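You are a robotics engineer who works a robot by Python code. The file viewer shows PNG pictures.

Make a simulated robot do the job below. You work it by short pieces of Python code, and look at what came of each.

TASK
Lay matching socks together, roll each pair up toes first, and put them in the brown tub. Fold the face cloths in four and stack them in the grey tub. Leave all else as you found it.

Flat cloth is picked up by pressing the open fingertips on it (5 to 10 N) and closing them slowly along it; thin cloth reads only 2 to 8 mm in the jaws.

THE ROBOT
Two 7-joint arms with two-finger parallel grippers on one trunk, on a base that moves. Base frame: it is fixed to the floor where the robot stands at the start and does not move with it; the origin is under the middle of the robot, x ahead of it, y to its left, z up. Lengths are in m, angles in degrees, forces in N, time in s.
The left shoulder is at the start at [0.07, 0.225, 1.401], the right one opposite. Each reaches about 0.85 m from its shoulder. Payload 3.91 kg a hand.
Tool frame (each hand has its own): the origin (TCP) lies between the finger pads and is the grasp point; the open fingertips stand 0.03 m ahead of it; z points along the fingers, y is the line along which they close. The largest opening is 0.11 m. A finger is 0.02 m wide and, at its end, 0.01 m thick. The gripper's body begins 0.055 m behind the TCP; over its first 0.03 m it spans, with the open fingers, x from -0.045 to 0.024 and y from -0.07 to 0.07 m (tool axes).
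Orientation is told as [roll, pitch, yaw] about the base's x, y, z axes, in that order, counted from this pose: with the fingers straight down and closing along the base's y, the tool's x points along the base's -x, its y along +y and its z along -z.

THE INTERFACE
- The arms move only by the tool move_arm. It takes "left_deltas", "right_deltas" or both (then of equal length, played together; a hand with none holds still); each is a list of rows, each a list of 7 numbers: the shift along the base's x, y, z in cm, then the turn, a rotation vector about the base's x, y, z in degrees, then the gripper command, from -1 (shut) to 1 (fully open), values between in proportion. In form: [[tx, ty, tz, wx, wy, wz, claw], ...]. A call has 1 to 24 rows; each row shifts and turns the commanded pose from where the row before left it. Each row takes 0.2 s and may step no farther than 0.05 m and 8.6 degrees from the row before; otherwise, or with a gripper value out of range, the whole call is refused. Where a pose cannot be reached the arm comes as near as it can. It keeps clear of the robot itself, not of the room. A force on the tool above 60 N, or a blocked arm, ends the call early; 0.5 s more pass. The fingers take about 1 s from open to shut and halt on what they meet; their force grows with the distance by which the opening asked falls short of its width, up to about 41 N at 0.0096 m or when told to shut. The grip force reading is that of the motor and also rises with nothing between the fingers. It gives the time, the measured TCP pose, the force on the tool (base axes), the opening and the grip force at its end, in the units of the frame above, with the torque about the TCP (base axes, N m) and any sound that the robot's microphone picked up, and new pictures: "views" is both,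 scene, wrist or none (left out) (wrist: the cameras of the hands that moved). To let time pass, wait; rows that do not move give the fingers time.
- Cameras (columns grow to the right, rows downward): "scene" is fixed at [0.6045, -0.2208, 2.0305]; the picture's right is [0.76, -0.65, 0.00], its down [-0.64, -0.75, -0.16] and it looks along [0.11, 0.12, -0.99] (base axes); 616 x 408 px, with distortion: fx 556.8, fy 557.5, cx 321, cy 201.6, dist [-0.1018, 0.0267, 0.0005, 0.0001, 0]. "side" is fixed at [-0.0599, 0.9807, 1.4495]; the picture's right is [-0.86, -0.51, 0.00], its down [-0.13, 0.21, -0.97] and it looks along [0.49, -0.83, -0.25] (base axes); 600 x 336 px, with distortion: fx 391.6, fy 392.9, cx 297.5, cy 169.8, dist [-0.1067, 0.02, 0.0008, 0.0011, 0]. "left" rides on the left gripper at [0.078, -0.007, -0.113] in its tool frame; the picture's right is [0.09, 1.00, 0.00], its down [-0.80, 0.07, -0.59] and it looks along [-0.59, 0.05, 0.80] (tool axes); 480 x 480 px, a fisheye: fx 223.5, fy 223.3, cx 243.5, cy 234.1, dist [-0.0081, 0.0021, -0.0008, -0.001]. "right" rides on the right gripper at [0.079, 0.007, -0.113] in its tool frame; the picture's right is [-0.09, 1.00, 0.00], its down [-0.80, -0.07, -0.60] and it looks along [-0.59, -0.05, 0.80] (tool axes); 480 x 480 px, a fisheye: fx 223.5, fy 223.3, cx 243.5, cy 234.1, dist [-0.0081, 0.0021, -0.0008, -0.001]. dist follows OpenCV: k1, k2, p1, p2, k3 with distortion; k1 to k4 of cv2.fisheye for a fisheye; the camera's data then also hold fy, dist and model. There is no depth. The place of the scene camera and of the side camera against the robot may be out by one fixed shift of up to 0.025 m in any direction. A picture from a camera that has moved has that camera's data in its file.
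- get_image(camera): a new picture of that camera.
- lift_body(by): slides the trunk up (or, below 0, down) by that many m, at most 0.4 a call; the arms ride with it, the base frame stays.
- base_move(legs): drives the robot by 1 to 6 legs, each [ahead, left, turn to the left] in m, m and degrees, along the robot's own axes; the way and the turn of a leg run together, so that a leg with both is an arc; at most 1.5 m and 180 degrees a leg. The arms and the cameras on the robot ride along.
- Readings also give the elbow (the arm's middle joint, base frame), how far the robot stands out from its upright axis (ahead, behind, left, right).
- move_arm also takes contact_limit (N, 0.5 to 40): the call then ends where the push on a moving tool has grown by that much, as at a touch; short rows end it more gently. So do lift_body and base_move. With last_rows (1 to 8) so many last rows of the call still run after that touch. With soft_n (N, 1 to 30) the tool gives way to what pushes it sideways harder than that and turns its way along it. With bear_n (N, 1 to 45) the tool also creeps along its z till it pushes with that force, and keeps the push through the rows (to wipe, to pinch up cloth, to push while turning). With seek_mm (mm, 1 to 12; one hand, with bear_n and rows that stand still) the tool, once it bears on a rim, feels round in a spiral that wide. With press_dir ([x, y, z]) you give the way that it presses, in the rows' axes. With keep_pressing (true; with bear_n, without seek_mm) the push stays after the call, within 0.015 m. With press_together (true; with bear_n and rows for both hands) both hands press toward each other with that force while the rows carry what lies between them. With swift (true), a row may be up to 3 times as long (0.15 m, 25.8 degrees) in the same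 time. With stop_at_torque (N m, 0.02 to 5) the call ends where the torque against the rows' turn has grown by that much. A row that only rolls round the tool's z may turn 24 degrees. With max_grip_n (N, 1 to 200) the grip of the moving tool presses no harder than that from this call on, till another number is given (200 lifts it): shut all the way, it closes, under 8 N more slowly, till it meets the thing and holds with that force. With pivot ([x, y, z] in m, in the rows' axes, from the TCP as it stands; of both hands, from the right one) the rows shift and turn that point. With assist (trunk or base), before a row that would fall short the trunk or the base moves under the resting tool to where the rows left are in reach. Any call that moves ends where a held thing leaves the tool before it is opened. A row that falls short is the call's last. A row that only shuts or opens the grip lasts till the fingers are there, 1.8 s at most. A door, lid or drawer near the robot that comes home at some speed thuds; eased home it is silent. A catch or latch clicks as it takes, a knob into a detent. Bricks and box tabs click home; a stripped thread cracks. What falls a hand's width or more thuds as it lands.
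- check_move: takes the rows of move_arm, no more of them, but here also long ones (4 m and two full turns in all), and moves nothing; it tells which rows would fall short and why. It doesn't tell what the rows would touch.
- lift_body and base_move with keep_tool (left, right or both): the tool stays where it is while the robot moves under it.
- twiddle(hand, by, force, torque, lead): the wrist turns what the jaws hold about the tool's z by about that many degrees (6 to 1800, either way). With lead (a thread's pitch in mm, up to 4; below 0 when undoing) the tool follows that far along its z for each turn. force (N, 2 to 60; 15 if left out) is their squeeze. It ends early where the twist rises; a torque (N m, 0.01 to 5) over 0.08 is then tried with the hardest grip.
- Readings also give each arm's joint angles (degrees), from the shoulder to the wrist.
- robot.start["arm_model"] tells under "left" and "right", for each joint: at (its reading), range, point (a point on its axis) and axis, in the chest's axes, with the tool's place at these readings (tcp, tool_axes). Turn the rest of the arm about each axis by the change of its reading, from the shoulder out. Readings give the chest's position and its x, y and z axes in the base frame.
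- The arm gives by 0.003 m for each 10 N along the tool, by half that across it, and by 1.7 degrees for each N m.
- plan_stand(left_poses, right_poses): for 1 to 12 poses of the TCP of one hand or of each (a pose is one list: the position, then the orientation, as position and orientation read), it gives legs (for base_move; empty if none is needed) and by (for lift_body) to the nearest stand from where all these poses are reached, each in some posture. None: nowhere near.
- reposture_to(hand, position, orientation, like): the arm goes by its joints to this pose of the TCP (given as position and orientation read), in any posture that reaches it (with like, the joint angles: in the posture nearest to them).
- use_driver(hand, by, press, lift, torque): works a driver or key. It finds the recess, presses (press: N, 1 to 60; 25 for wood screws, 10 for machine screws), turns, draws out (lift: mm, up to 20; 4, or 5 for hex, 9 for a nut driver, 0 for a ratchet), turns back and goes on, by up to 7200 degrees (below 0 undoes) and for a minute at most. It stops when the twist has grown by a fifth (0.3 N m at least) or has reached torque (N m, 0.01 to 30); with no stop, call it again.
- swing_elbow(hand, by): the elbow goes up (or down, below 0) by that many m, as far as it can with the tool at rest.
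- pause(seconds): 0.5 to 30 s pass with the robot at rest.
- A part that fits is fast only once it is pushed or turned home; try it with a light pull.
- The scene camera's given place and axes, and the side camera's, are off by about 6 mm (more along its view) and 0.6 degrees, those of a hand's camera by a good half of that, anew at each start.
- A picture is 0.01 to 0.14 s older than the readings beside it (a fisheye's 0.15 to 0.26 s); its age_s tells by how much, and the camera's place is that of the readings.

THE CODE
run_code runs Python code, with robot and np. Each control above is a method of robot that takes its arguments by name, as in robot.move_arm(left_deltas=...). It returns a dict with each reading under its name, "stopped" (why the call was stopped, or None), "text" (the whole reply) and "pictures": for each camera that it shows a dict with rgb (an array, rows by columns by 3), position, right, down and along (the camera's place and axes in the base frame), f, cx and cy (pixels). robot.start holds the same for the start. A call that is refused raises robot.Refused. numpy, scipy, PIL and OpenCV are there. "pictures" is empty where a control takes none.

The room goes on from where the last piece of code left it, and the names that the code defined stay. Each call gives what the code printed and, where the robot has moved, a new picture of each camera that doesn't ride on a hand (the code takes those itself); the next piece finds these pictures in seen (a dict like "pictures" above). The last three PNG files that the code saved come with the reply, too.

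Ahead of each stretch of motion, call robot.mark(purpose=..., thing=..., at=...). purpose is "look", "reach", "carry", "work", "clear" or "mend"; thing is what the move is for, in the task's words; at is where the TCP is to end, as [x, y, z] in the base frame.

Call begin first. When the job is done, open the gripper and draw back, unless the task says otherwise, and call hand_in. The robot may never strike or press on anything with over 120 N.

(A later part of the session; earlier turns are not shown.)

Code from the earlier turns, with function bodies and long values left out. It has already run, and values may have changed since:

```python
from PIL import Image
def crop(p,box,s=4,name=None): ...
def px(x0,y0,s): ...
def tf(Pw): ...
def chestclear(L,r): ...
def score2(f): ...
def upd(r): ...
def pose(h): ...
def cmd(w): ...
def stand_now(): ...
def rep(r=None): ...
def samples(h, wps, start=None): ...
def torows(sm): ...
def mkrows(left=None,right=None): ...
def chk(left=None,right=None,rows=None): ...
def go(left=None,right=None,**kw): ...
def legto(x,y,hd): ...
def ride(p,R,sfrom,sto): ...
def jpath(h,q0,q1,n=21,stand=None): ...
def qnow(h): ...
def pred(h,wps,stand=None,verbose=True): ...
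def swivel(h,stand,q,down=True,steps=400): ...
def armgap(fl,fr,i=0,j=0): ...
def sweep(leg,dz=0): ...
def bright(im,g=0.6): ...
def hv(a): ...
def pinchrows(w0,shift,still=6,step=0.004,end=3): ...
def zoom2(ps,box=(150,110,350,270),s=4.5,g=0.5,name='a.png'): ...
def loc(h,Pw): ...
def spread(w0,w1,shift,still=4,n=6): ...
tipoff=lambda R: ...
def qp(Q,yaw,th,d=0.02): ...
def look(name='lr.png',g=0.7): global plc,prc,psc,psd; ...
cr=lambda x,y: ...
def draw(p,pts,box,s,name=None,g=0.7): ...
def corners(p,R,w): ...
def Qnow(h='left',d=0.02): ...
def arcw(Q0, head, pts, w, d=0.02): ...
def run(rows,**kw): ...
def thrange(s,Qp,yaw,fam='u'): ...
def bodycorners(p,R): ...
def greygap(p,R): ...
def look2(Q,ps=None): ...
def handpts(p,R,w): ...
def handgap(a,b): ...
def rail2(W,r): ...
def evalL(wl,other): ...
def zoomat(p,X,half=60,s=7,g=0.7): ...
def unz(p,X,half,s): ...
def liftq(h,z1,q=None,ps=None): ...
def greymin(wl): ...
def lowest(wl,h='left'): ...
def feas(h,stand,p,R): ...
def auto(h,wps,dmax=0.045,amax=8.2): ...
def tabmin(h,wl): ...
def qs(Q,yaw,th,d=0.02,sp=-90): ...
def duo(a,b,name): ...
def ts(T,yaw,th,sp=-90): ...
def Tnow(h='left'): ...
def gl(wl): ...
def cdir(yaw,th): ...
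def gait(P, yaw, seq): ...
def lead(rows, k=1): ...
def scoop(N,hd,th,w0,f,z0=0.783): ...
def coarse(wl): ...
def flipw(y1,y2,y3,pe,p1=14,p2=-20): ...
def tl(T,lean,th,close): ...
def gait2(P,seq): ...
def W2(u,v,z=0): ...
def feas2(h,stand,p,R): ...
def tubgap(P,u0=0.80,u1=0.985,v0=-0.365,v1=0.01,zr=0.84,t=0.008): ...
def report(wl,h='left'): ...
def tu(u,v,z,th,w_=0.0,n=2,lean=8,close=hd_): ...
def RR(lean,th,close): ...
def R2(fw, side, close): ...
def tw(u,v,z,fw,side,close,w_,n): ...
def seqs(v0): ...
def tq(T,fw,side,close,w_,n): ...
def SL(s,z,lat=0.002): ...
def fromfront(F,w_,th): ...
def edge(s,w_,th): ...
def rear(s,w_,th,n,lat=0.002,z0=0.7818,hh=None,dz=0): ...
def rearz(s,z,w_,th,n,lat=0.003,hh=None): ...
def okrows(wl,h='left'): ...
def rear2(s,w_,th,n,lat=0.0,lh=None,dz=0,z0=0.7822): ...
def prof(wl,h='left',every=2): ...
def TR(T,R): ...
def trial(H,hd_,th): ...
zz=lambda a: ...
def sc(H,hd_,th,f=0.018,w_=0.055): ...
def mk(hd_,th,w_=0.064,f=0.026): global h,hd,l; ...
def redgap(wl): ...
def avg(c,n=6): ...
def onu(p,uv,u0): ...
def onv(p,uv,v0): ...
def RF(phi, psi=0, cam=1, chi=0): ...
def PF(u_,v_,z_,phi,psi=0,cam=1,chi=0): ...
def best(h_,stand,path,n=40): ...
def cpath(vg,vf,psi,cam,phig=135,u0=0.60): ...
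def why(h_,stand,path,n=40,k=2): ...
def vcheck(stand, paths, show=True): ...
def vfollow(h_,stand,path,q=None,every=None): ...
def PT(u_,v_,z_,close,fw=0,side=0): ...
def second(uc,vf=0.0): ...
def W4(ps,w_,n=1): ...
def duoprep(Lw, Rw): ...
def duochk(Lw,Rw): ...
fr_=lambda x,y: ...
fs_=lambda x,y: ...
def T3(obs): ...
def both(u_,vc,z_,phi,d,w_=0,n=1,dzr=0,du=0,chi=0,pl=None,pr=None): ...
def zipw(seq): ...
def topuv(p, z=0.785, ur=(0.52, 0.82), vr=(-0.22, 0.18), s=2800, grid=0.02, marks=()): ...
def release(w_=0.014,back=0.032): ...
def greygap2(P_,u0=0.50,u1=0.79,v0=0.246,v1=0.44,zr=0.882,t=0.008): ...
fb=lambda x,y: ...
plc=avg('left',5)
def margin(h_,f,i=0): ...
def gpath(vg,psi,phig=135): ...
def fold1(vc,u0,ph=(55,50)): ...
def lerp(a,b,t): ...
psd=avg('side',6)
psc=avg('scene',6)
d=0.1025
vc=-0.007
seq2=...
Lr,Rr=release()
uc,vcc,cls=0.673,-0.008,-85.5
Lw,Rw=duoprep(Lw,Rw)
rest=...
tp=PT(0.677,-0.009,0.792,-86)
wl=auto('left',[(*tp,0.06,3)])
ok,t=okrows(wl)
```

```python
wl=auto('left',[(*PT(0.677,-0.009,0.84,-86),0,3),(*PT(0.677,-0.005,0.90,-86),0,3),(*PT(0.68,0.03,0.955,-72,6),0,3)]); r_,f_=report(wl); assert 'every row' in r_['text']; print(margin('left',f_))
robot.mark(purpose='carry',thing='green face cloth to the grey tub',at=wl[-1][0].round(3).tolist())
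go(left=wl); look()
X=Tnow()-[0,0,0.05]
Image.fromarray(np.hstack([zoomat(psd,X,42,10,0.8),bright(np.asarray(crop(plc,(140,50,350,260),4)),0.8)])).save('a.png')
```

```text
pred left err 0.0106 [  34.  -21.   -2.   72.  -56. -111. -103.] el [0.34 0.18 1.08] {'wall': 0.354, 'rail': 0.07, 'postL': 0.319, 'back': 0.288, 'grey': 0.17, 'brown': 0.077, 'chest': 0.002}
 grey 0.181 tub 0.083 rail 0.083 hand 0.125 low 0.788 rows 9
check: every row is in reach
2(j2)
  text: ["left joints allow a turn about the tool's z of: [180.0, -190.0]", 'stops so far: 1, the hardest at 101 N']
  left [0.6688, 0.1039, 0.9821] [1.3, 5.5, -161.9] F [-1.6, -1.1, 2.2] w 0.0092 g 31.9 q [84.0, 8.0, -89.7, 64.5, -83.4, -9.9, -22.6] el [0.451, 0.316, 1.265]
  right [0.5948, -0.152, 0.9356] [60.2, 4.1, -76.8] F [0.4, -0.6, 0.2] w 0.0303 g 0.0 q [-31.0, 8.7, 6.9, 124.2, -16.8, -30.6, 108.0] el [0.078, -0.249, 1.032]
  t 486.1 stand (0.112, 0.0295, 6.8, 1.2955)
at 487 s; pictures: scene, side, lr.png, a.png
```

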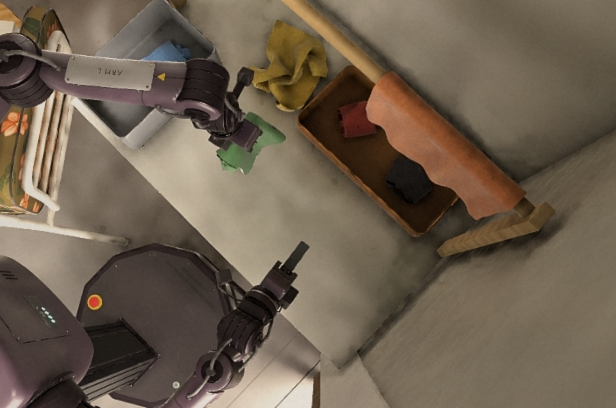

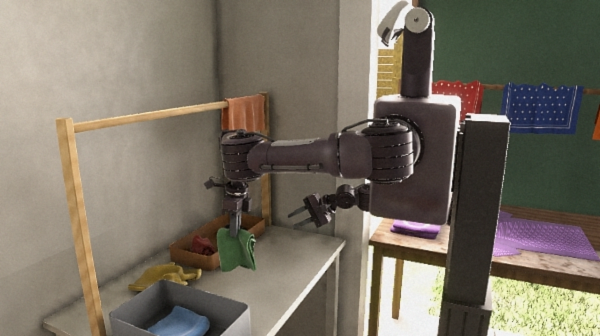

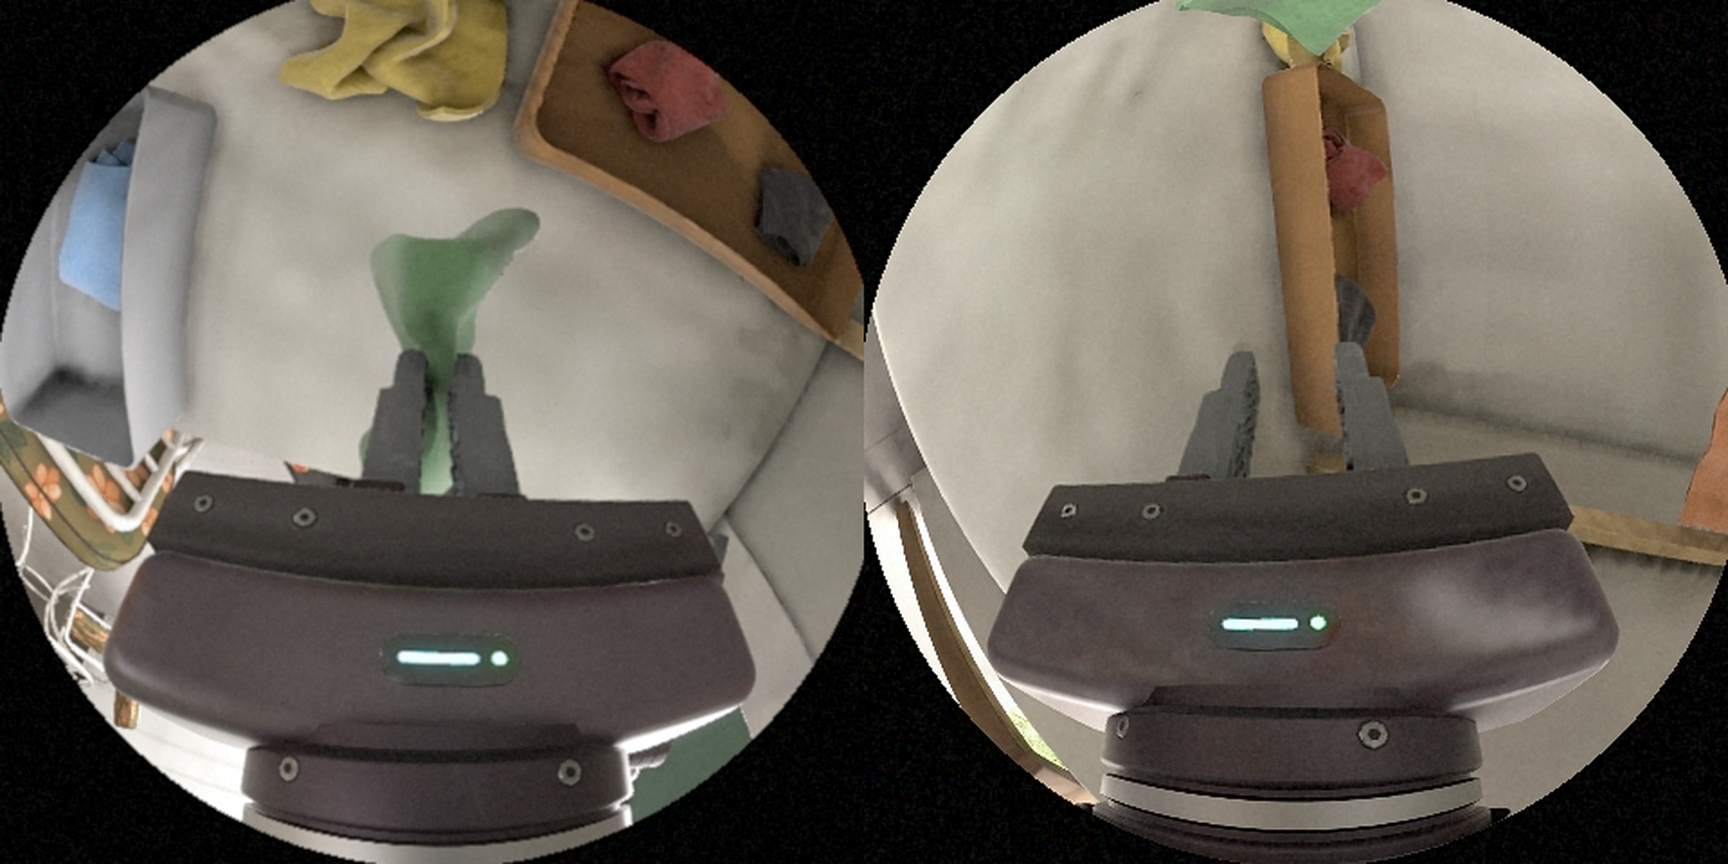

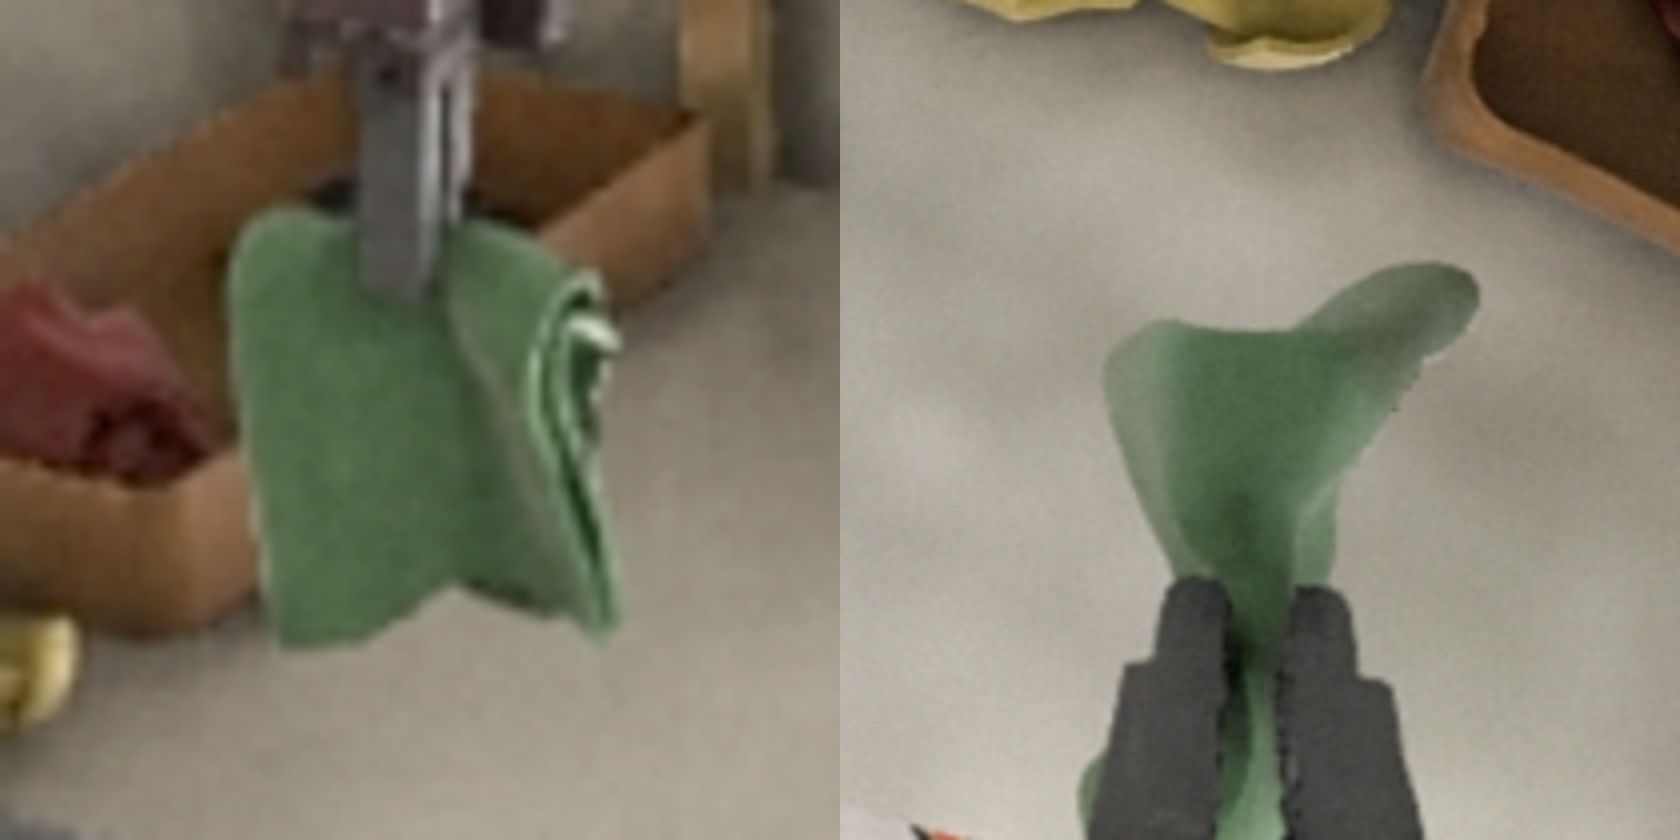

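```python
path=[PT(0.695,0.14,1.02,-45,10),PT(0.72,0.28,1.025,-8,15),PT(0.738,0.322,0.995,6.2,15),PT(0.742,0.322,0.945,6.2,15)]
wl=auto('left',W4(path,0,2)); r_,f_=report(wl); assert 'every row' in r_['text']
robot.mark(purpose='carry',thing='green face cloth into the grey tub',at=wl[-1][0].round(3).tolist())
go(left=wl); look(); print(tf(Tnow()))
X=Tnow()-[0,0,0.03]
Image.fromarray(np.hstack([zoomat(psd,X,52,8.08,0.8)[:840],bright(np.asarray(crop(psc,(135,0,225,90),9.34)),0.7)[:840]])).save('a.png')
```

```text
pred left err 0.0000 [ 84.  44. -94.  71. -68.  -8.  25.] el [0.36 0.48 1.27] {'wall': 0.393, 'rail': 0.041, 'postL': 0.085, 'back': 0.278, 'grey': 0.086, 'brown': 0.176, 'chest': 0.12}
 grey 0.06 tub 0.158 rail 0.051 hand 0.173 low 0.942 rows 13
check: every row is in reach
  text: ["left joints allow a turn about the tool's z of: [220.0, -150.0]", 'stops so far: 1, the hardest at 101 N']
  left [0.6961, 0.3993, 0.974] [14.9, 0.1, -83.8] F [-0.9, -1.3, 2.2] w 0.0085 g 29.0 q [96.9, 43.1, -114.0, 75.3, -59.9, 1.4, 33.4] el [0.364, 0.477, 1.313]
  right [0.5948, -0.1509, 0.9357] [60.2, 4.0, -76.8] F [1.4, -0.3, 0.3] w 0.0303 g 0.0 q [-31.0, 8.8, 7.0, 124.6, -17.1, -31.0, 108.3] el [0.079, -0.25, 1.029]
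  t 490.4 stand (0.112, 0.0295, 6.8, 1.2928)
[0.7429 0.3218 0.945 ]
at 491 s; pictures: scene, side, lr.png, a.png
```

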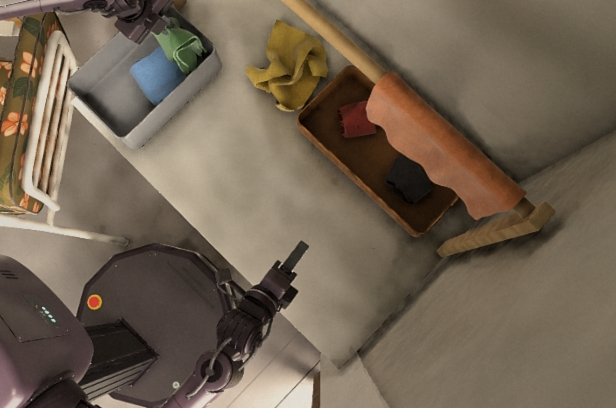

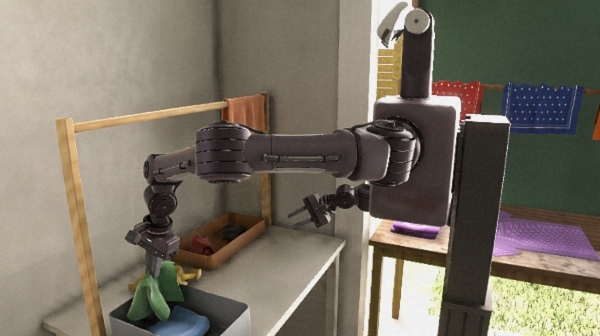

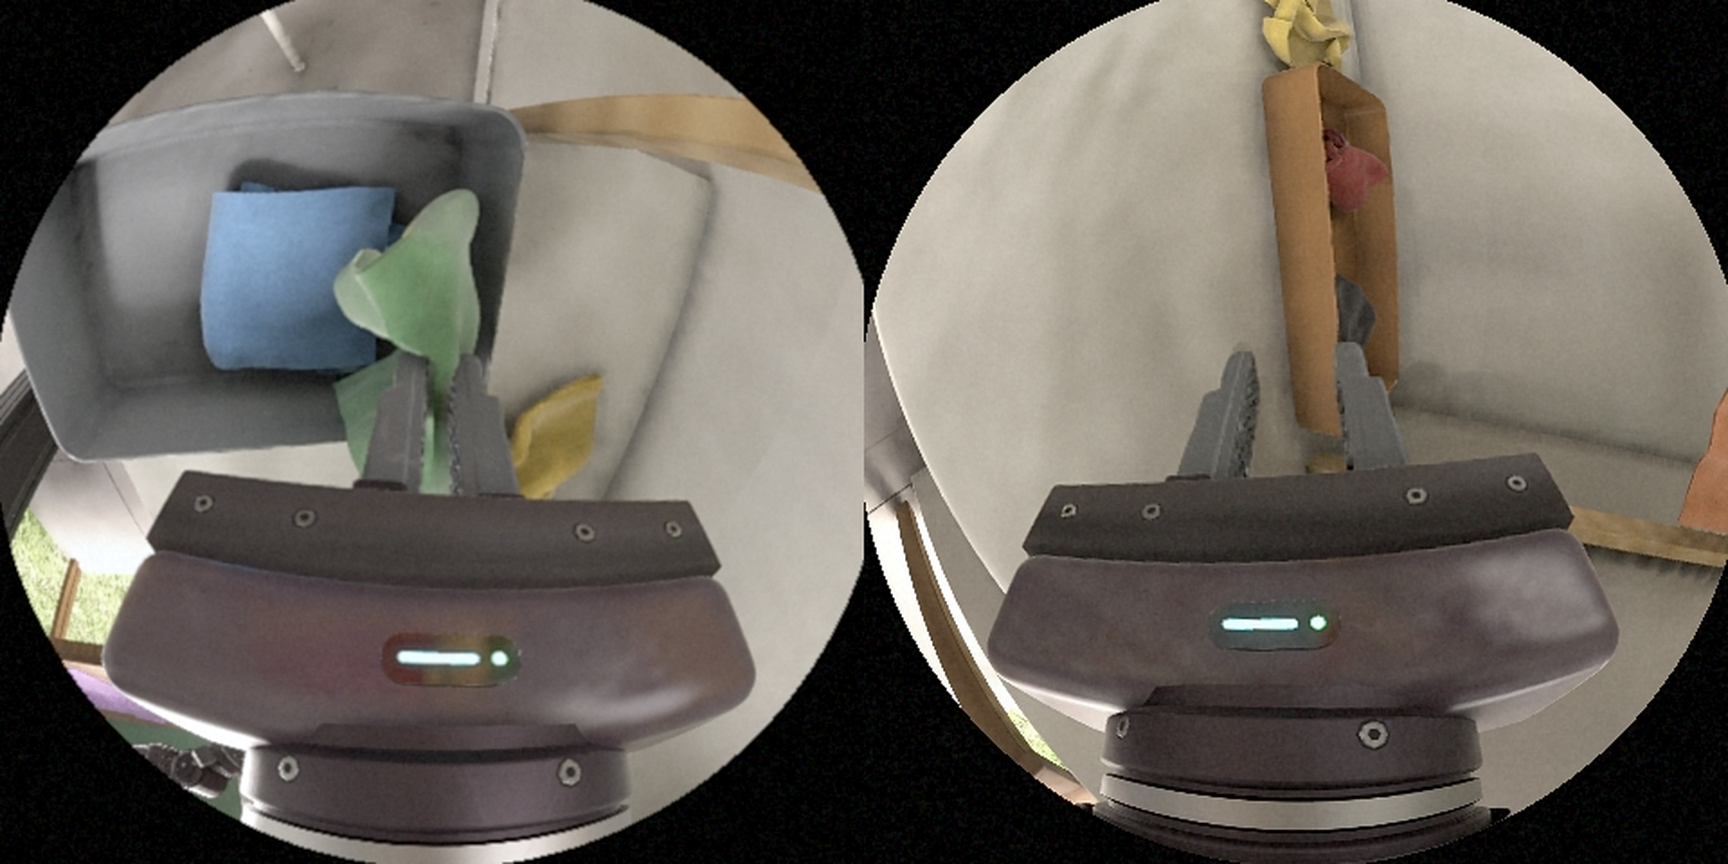

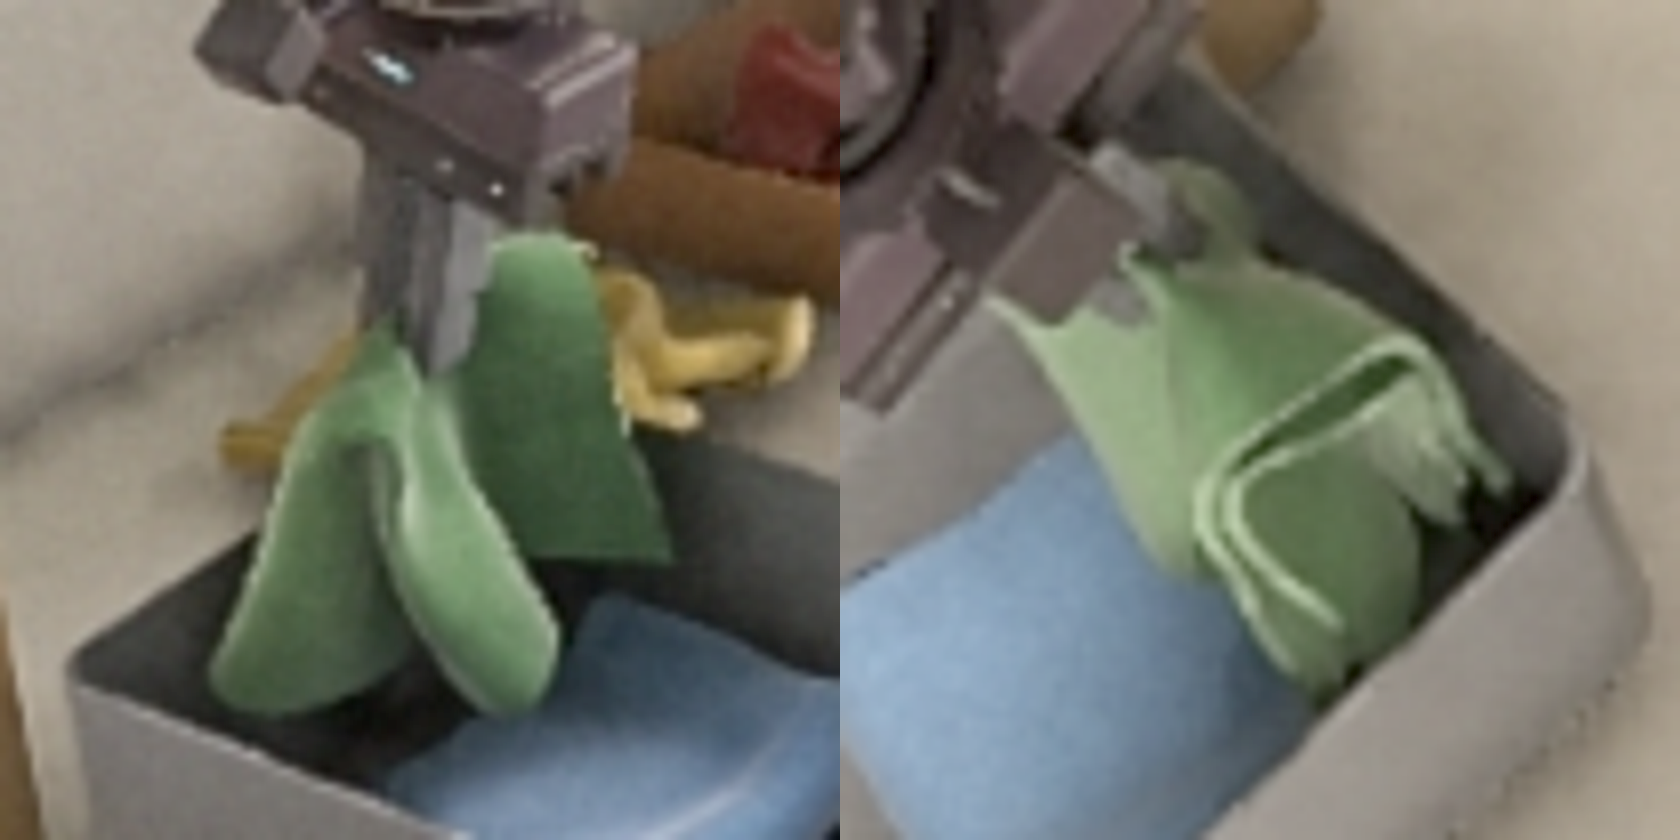

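```python
import inspect
look()
print(Tnow('left'), Tnow('right'))
from PIL import Image
Image.fromarray(psc['rgb']).resize((1232,816)).save('sc.png')
Image.fromarray(psd['rgb']).resize((1200,672)).save('sd.png')
```

```text
[0.7038 0.4002 0.945 ] [ 0.6199 -0.1439  0.9208]
at 491 s; pictures: lr.png, sc.png, sd.png
```

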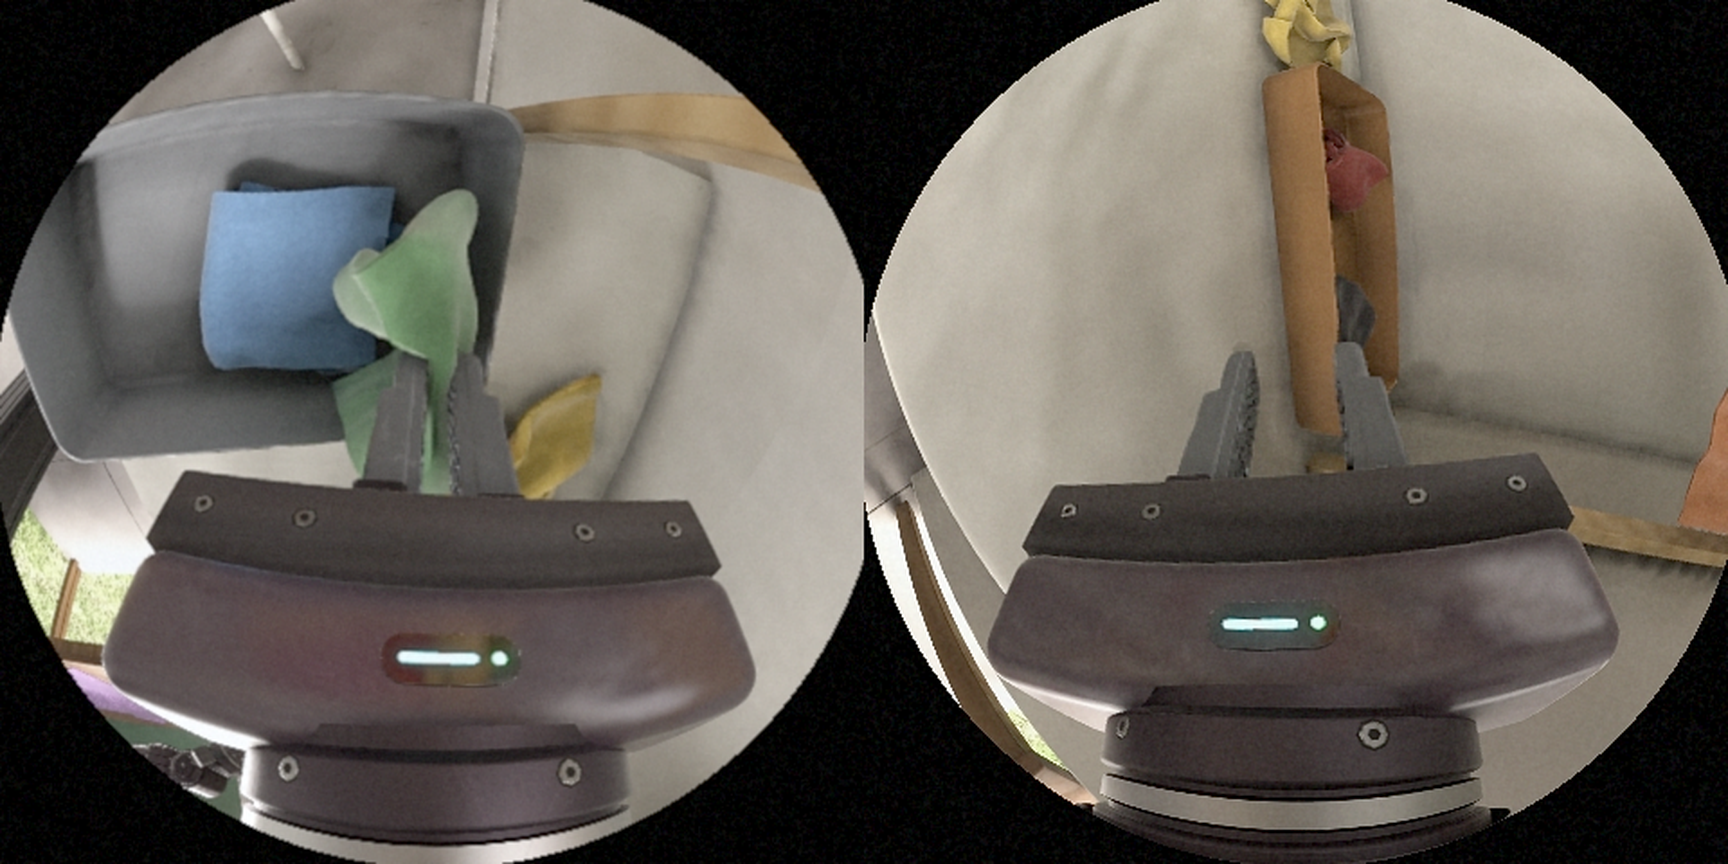

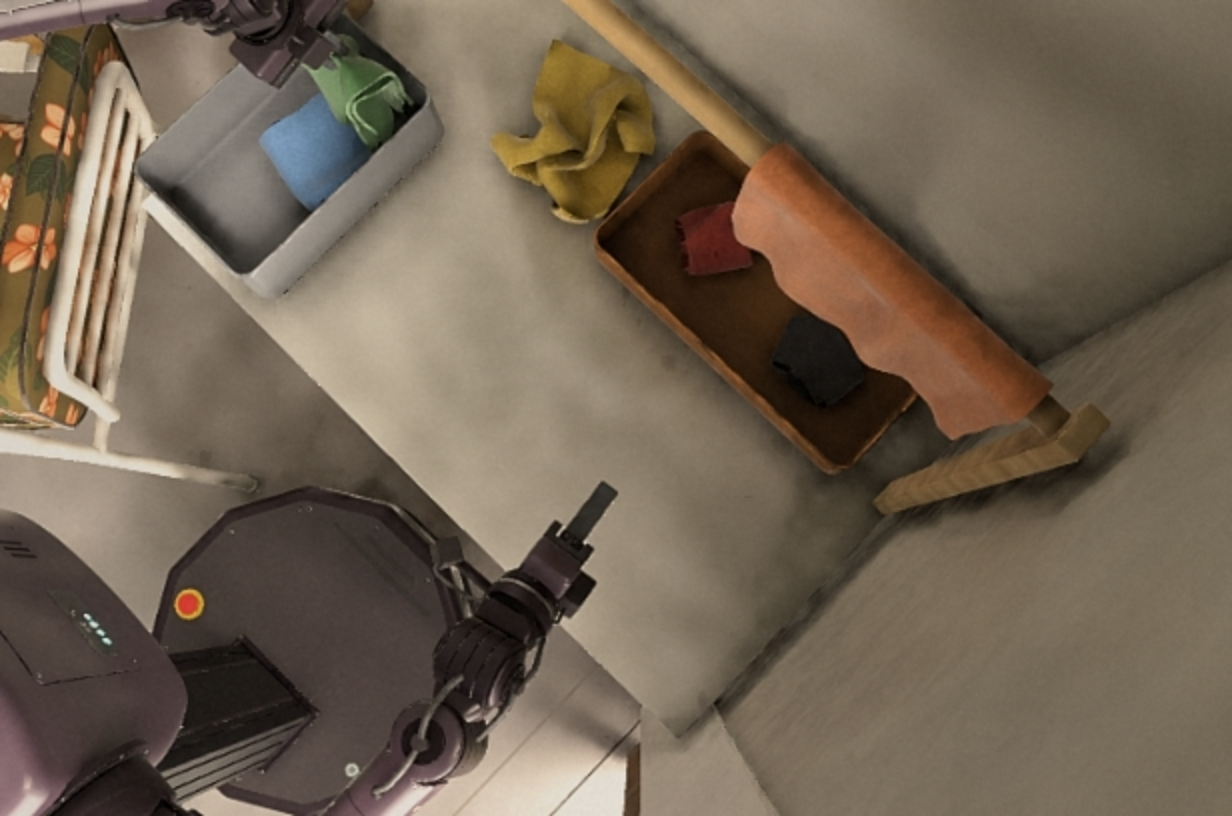

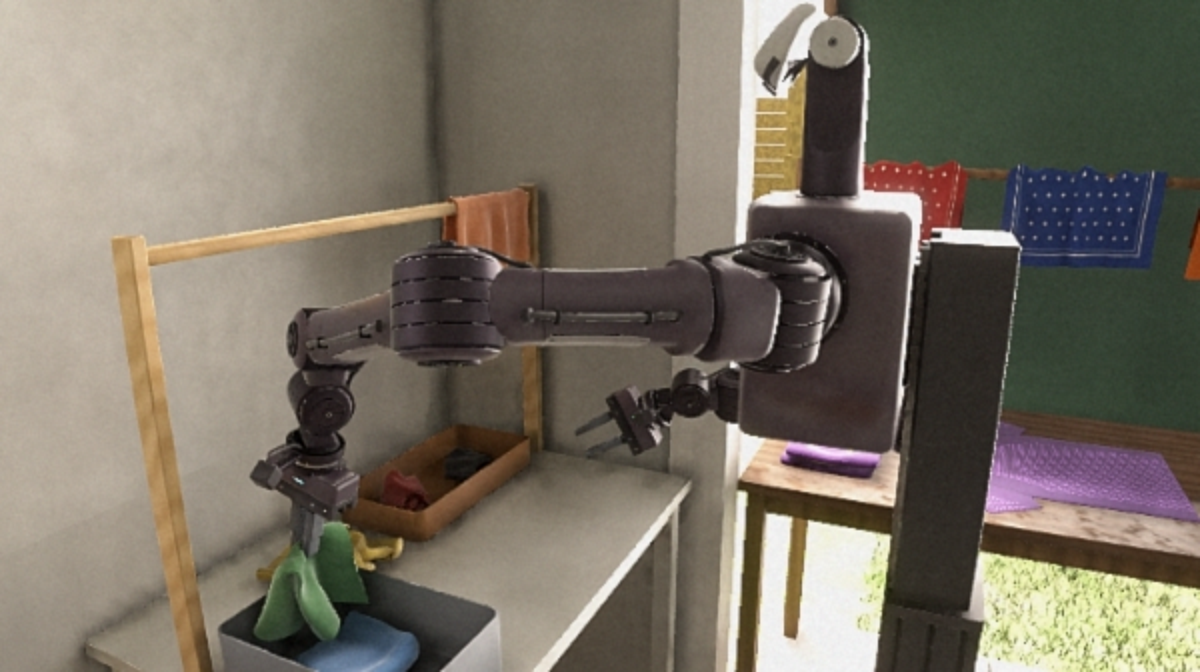

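```python
a=zoomat(psd,W2(0.72,0.33,0.87),half=55,s=8); b=zoomat(psc,W2(0.72,0.33,0.87),half=55,s=8)
im=Image.new('RGB',(1760,880)); im.paste(Image.fromarray(np.asarray(a)),(0,0)); im.paste(Image.fromarray(np.asarray(b)),(880,0)); im.save('z.png')
```

```text
at 491 s; pictures: z.png
```

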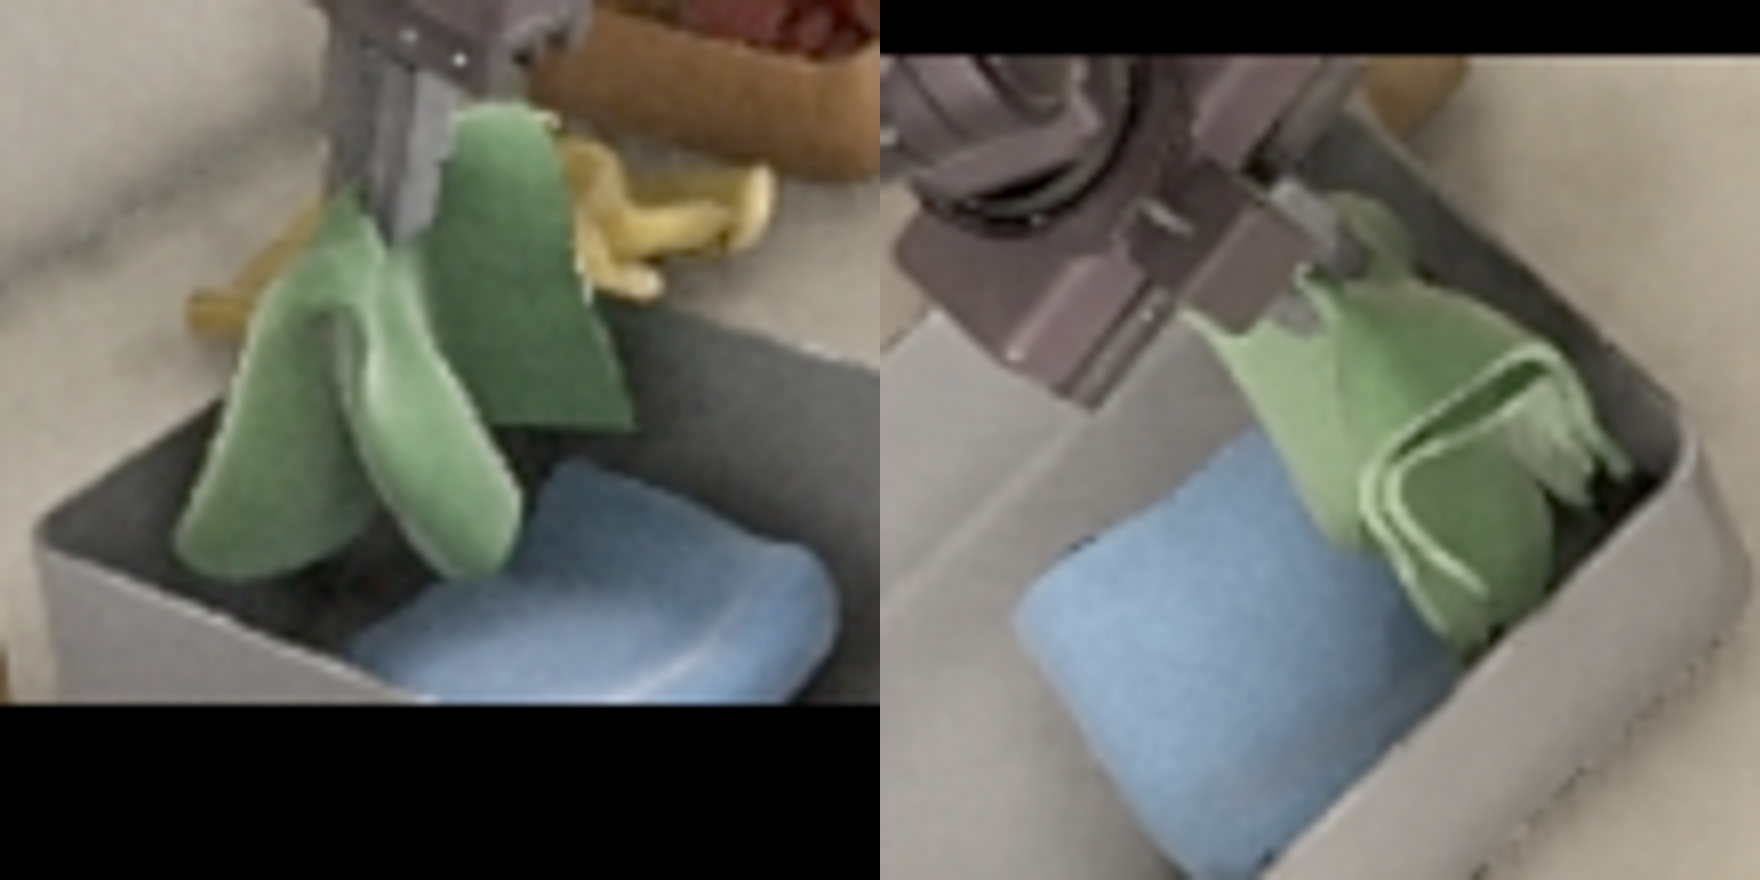

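```python
Lp=px(0,0,1.8); Sp=unz(psd,W2(0.72,0.33,0.87),55,8); Cp0=unz(psc,W2(0.72,0.33,0.87),55,8); Cp=lambda x,y:Cp0(x-880,y)
print('near hem corner',T3([(plc,Lp(333,378)),(psd,Sp(632,428))]))
print('near tube end',T3([(plc,Lp(360,252)),(psd,Sp(480,575))]))
print('far tube end',T3([(plc,Lp(455,192)),(psd,Sp(205,570))]))
wl=W4([PT(0.772,0.322,0.942,6.2,17),PT(0.772,0.322,0.926,6.2,17)],0,2)
report(wl); print(min(greygap2(handpts(*s)) for s in samples('left',wl)))
```

```text
near hem corner (array([0.7038, 0.2598, 0.8396]), [array([-0.3,  0.6]), array([-0.2,  0.2])])
near tube end (array([0.7181, 0.3352, 0.821 ]), [array([-5.3,  6.4]), array([-3.7,  1.3])])
far tube end (array([0.7761, 0.3852, 0.8394]), [array([-1.3,  0.9]), array([-0.7,  0. ])])
pred left err 0.0000 [  93.   37. -115.   65.  -55.    3.   31.] el [0.38 0.46 1.3 ] {'wall': 0.702, 'rail': 0.047, 'postL': 0.061, 'back': 0.252, 'grey': 0.067, 'brown': 0.311, 'chest': 0.18}
 grey 0.04 tub 0.315 rail 0.059 hand 0.436 low 0.922 rows 4
check: every row is in reach
0.04512205669071395
at 491 s; pictures: scene, side
```

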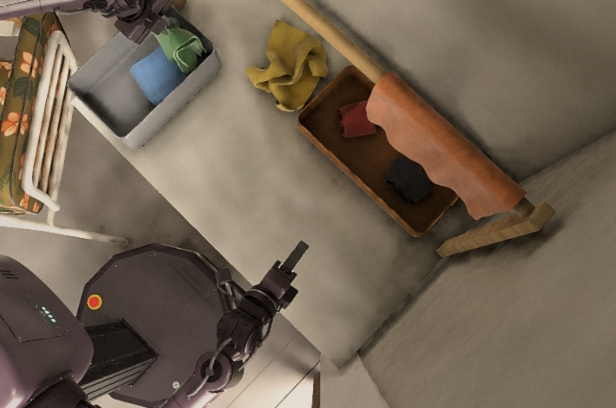

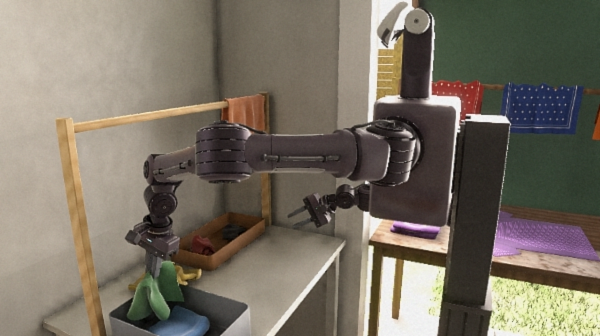

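```python
robot.mark(purpose='carry',thing='green face cloth onto the stack in the grey tub',at=list(PT(0.625,0.322,0.828,6.2,21)[0]))
wl=W4([PT(0.768,0.322,0.941,6.2,16),PT(0.768,0.322,0.926,6.2,16)],0,2)
go(left=wl)
look()
a=zoomat(psd,W2(0.72,0.33,0.87),half=55,s=8); b=zoomat(psc,W2(0.72,0.33,0.87),half=55,s=8)
def two(a,b,name='z.png'):
    a=np.asarray(a); b=np.asarray(b); Image.fromarray(np.hstack([a,b]).astype(np.uint8)).save(name)
two(a,b)
```

```text
text: ["left joints allow a turn about the tool's z of: [220.0, -160.0]", 'stops so far: 1, the hardest at 101 N']
  left [0.721, 0.4016, 0.9547] [16.0, 0.1, -83.7] F [-0.1, -2.2, 1.8] w 0.0085 g 29.3 q [93.5, 38.7, -114.0, 67.2, -56.8, 2.4, 31.1] el [0.381, 0.461, 1.3]
  right [0.5948, -0.1508, 0.9357] [60.2, 4.0, -76.8] F [0.7, 0.2, 0.2] w 0.0303 g 0.1 q [-31.0, 8.8, 7.0, 124.6, -17.1, -31.0, 108.3] el [0.0781, -0.25, 1.029]
  t 492.3 stand (0.112, 0.0295, 6.8, 1.2928)
at 492 s; pictures: scene, side, lr.png, z.png
```

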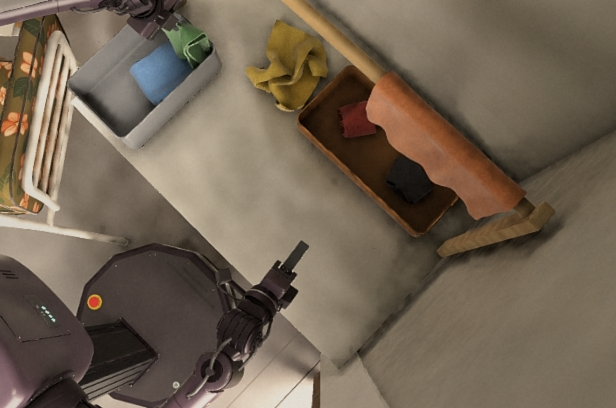

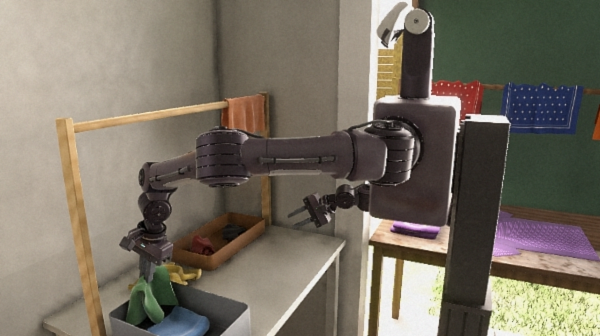

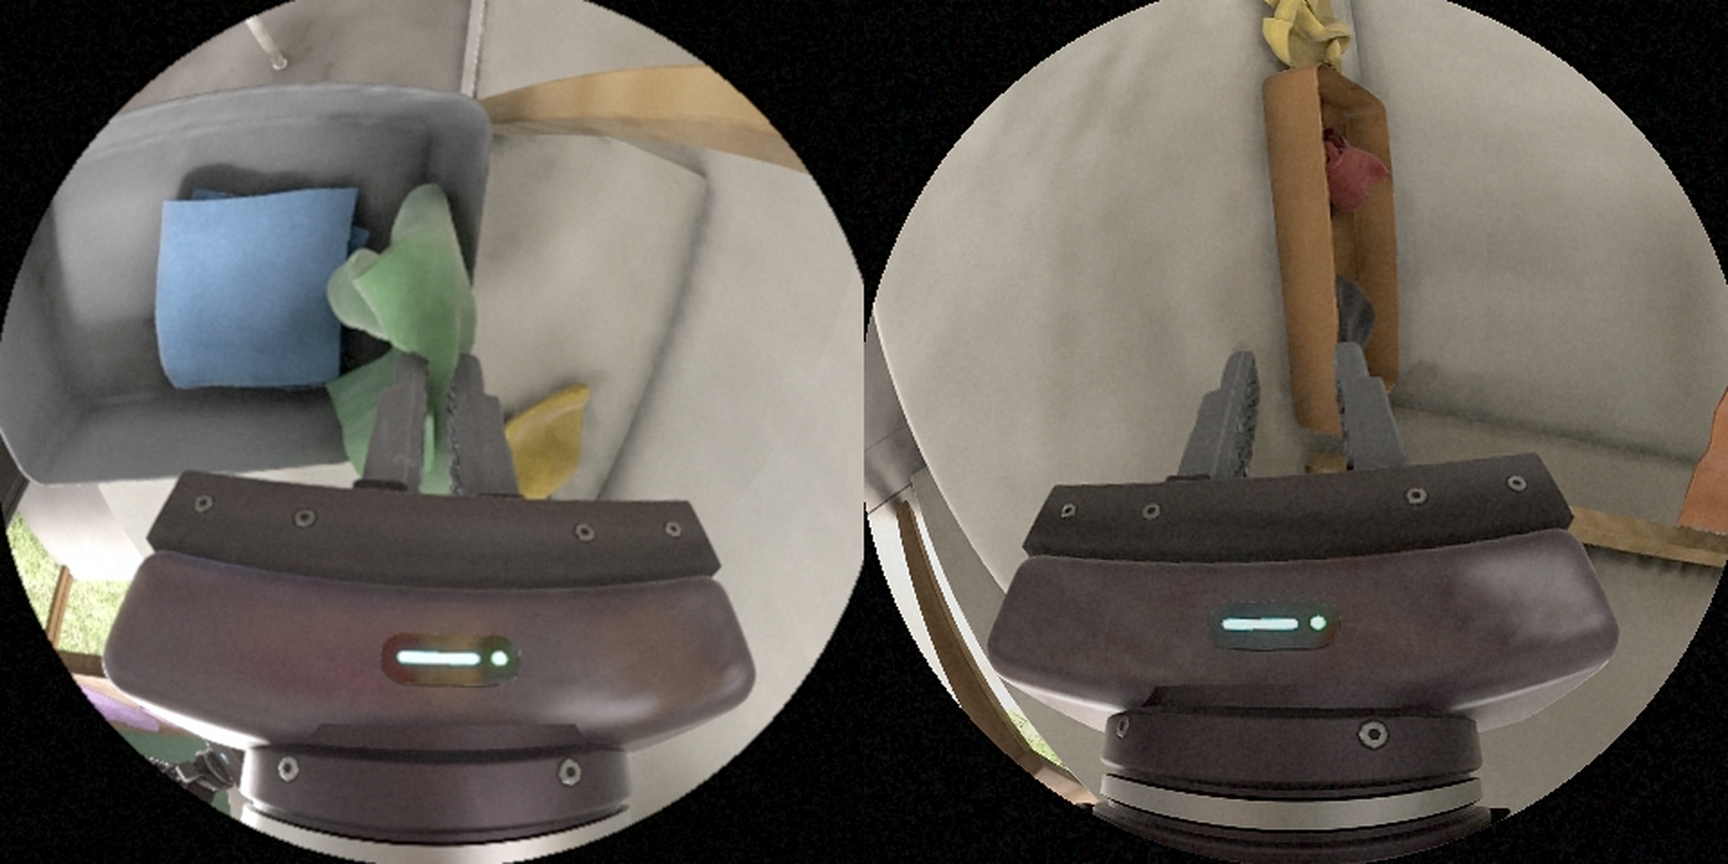

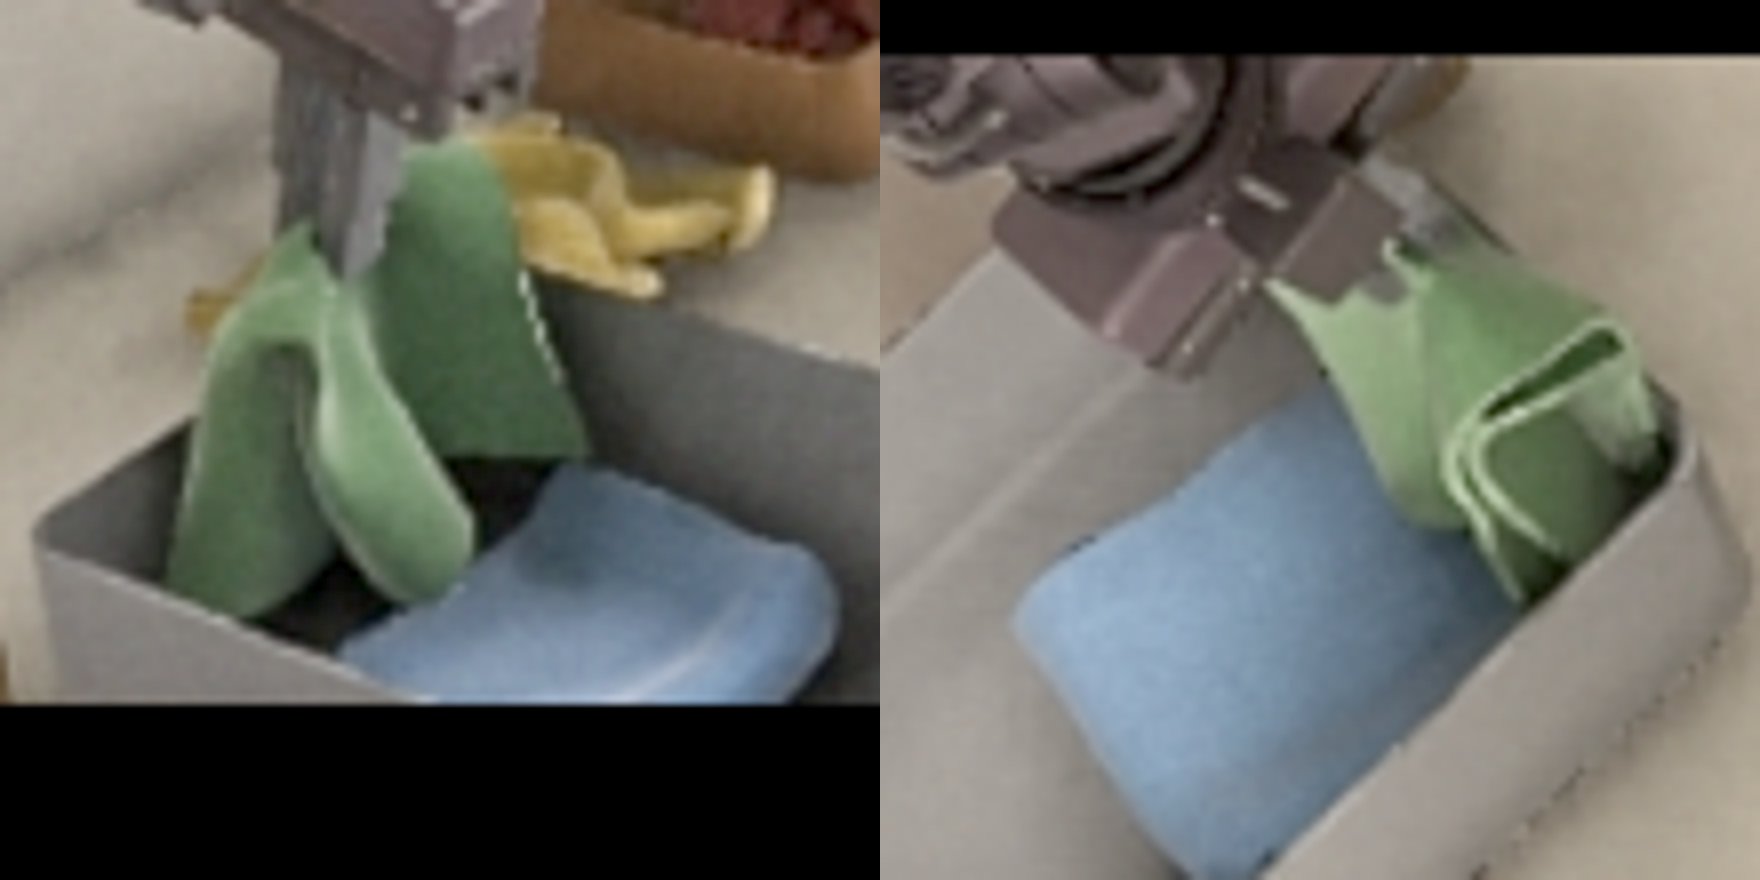

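```python
wl=W4([PT(0.755,0.322,0.918,6.2,16.5),PT(0.73,0.322,0.911,6.2,17),PT(0.70,0.322,0.904,6.2,18)],0,2)
print(okrows(wl))
go(left=wl)
look()
a=zoomat(psd,W2(0.72,0.33,0.87),half=55,s=8); b=zoomat(psc,W2(0.72,0.33,0.87),half=55,s=8)
two(a,b)
```

```text
(True, 'every row is in reach')
  text: ["left joints allow a turn about the tool's z of: [220.0, -150.0]", 'stops so far: 1, the hardest at 101 N']
  left [0.6512, 0.3948, 0.9326] [18.1, -0.1, -83.8] F [-0.5, -0.5, 0.9] w 0.0085 g 29.7 q [92.3, 51.4, -114.4, 87.8, -52.6, -8.4, 35.4] el [0.332, 0.505, 1.296]
  right [0.5944, -0.1506, 0.9359] [60.2, 4.0, -76.7] F [0.5, 0.5, -0.1] w 0.0303 g 0.1 q [-30.9, 8.7, 6.8, 124.0, -16.8, -30.6, 107.9] el [0.079, -0.249, 1.032]
  t 494.1 stand (0.112, 0.0295, 6.8, 1.2961)
at 494 s; pictures: scene, side, lr.png, z.png
```

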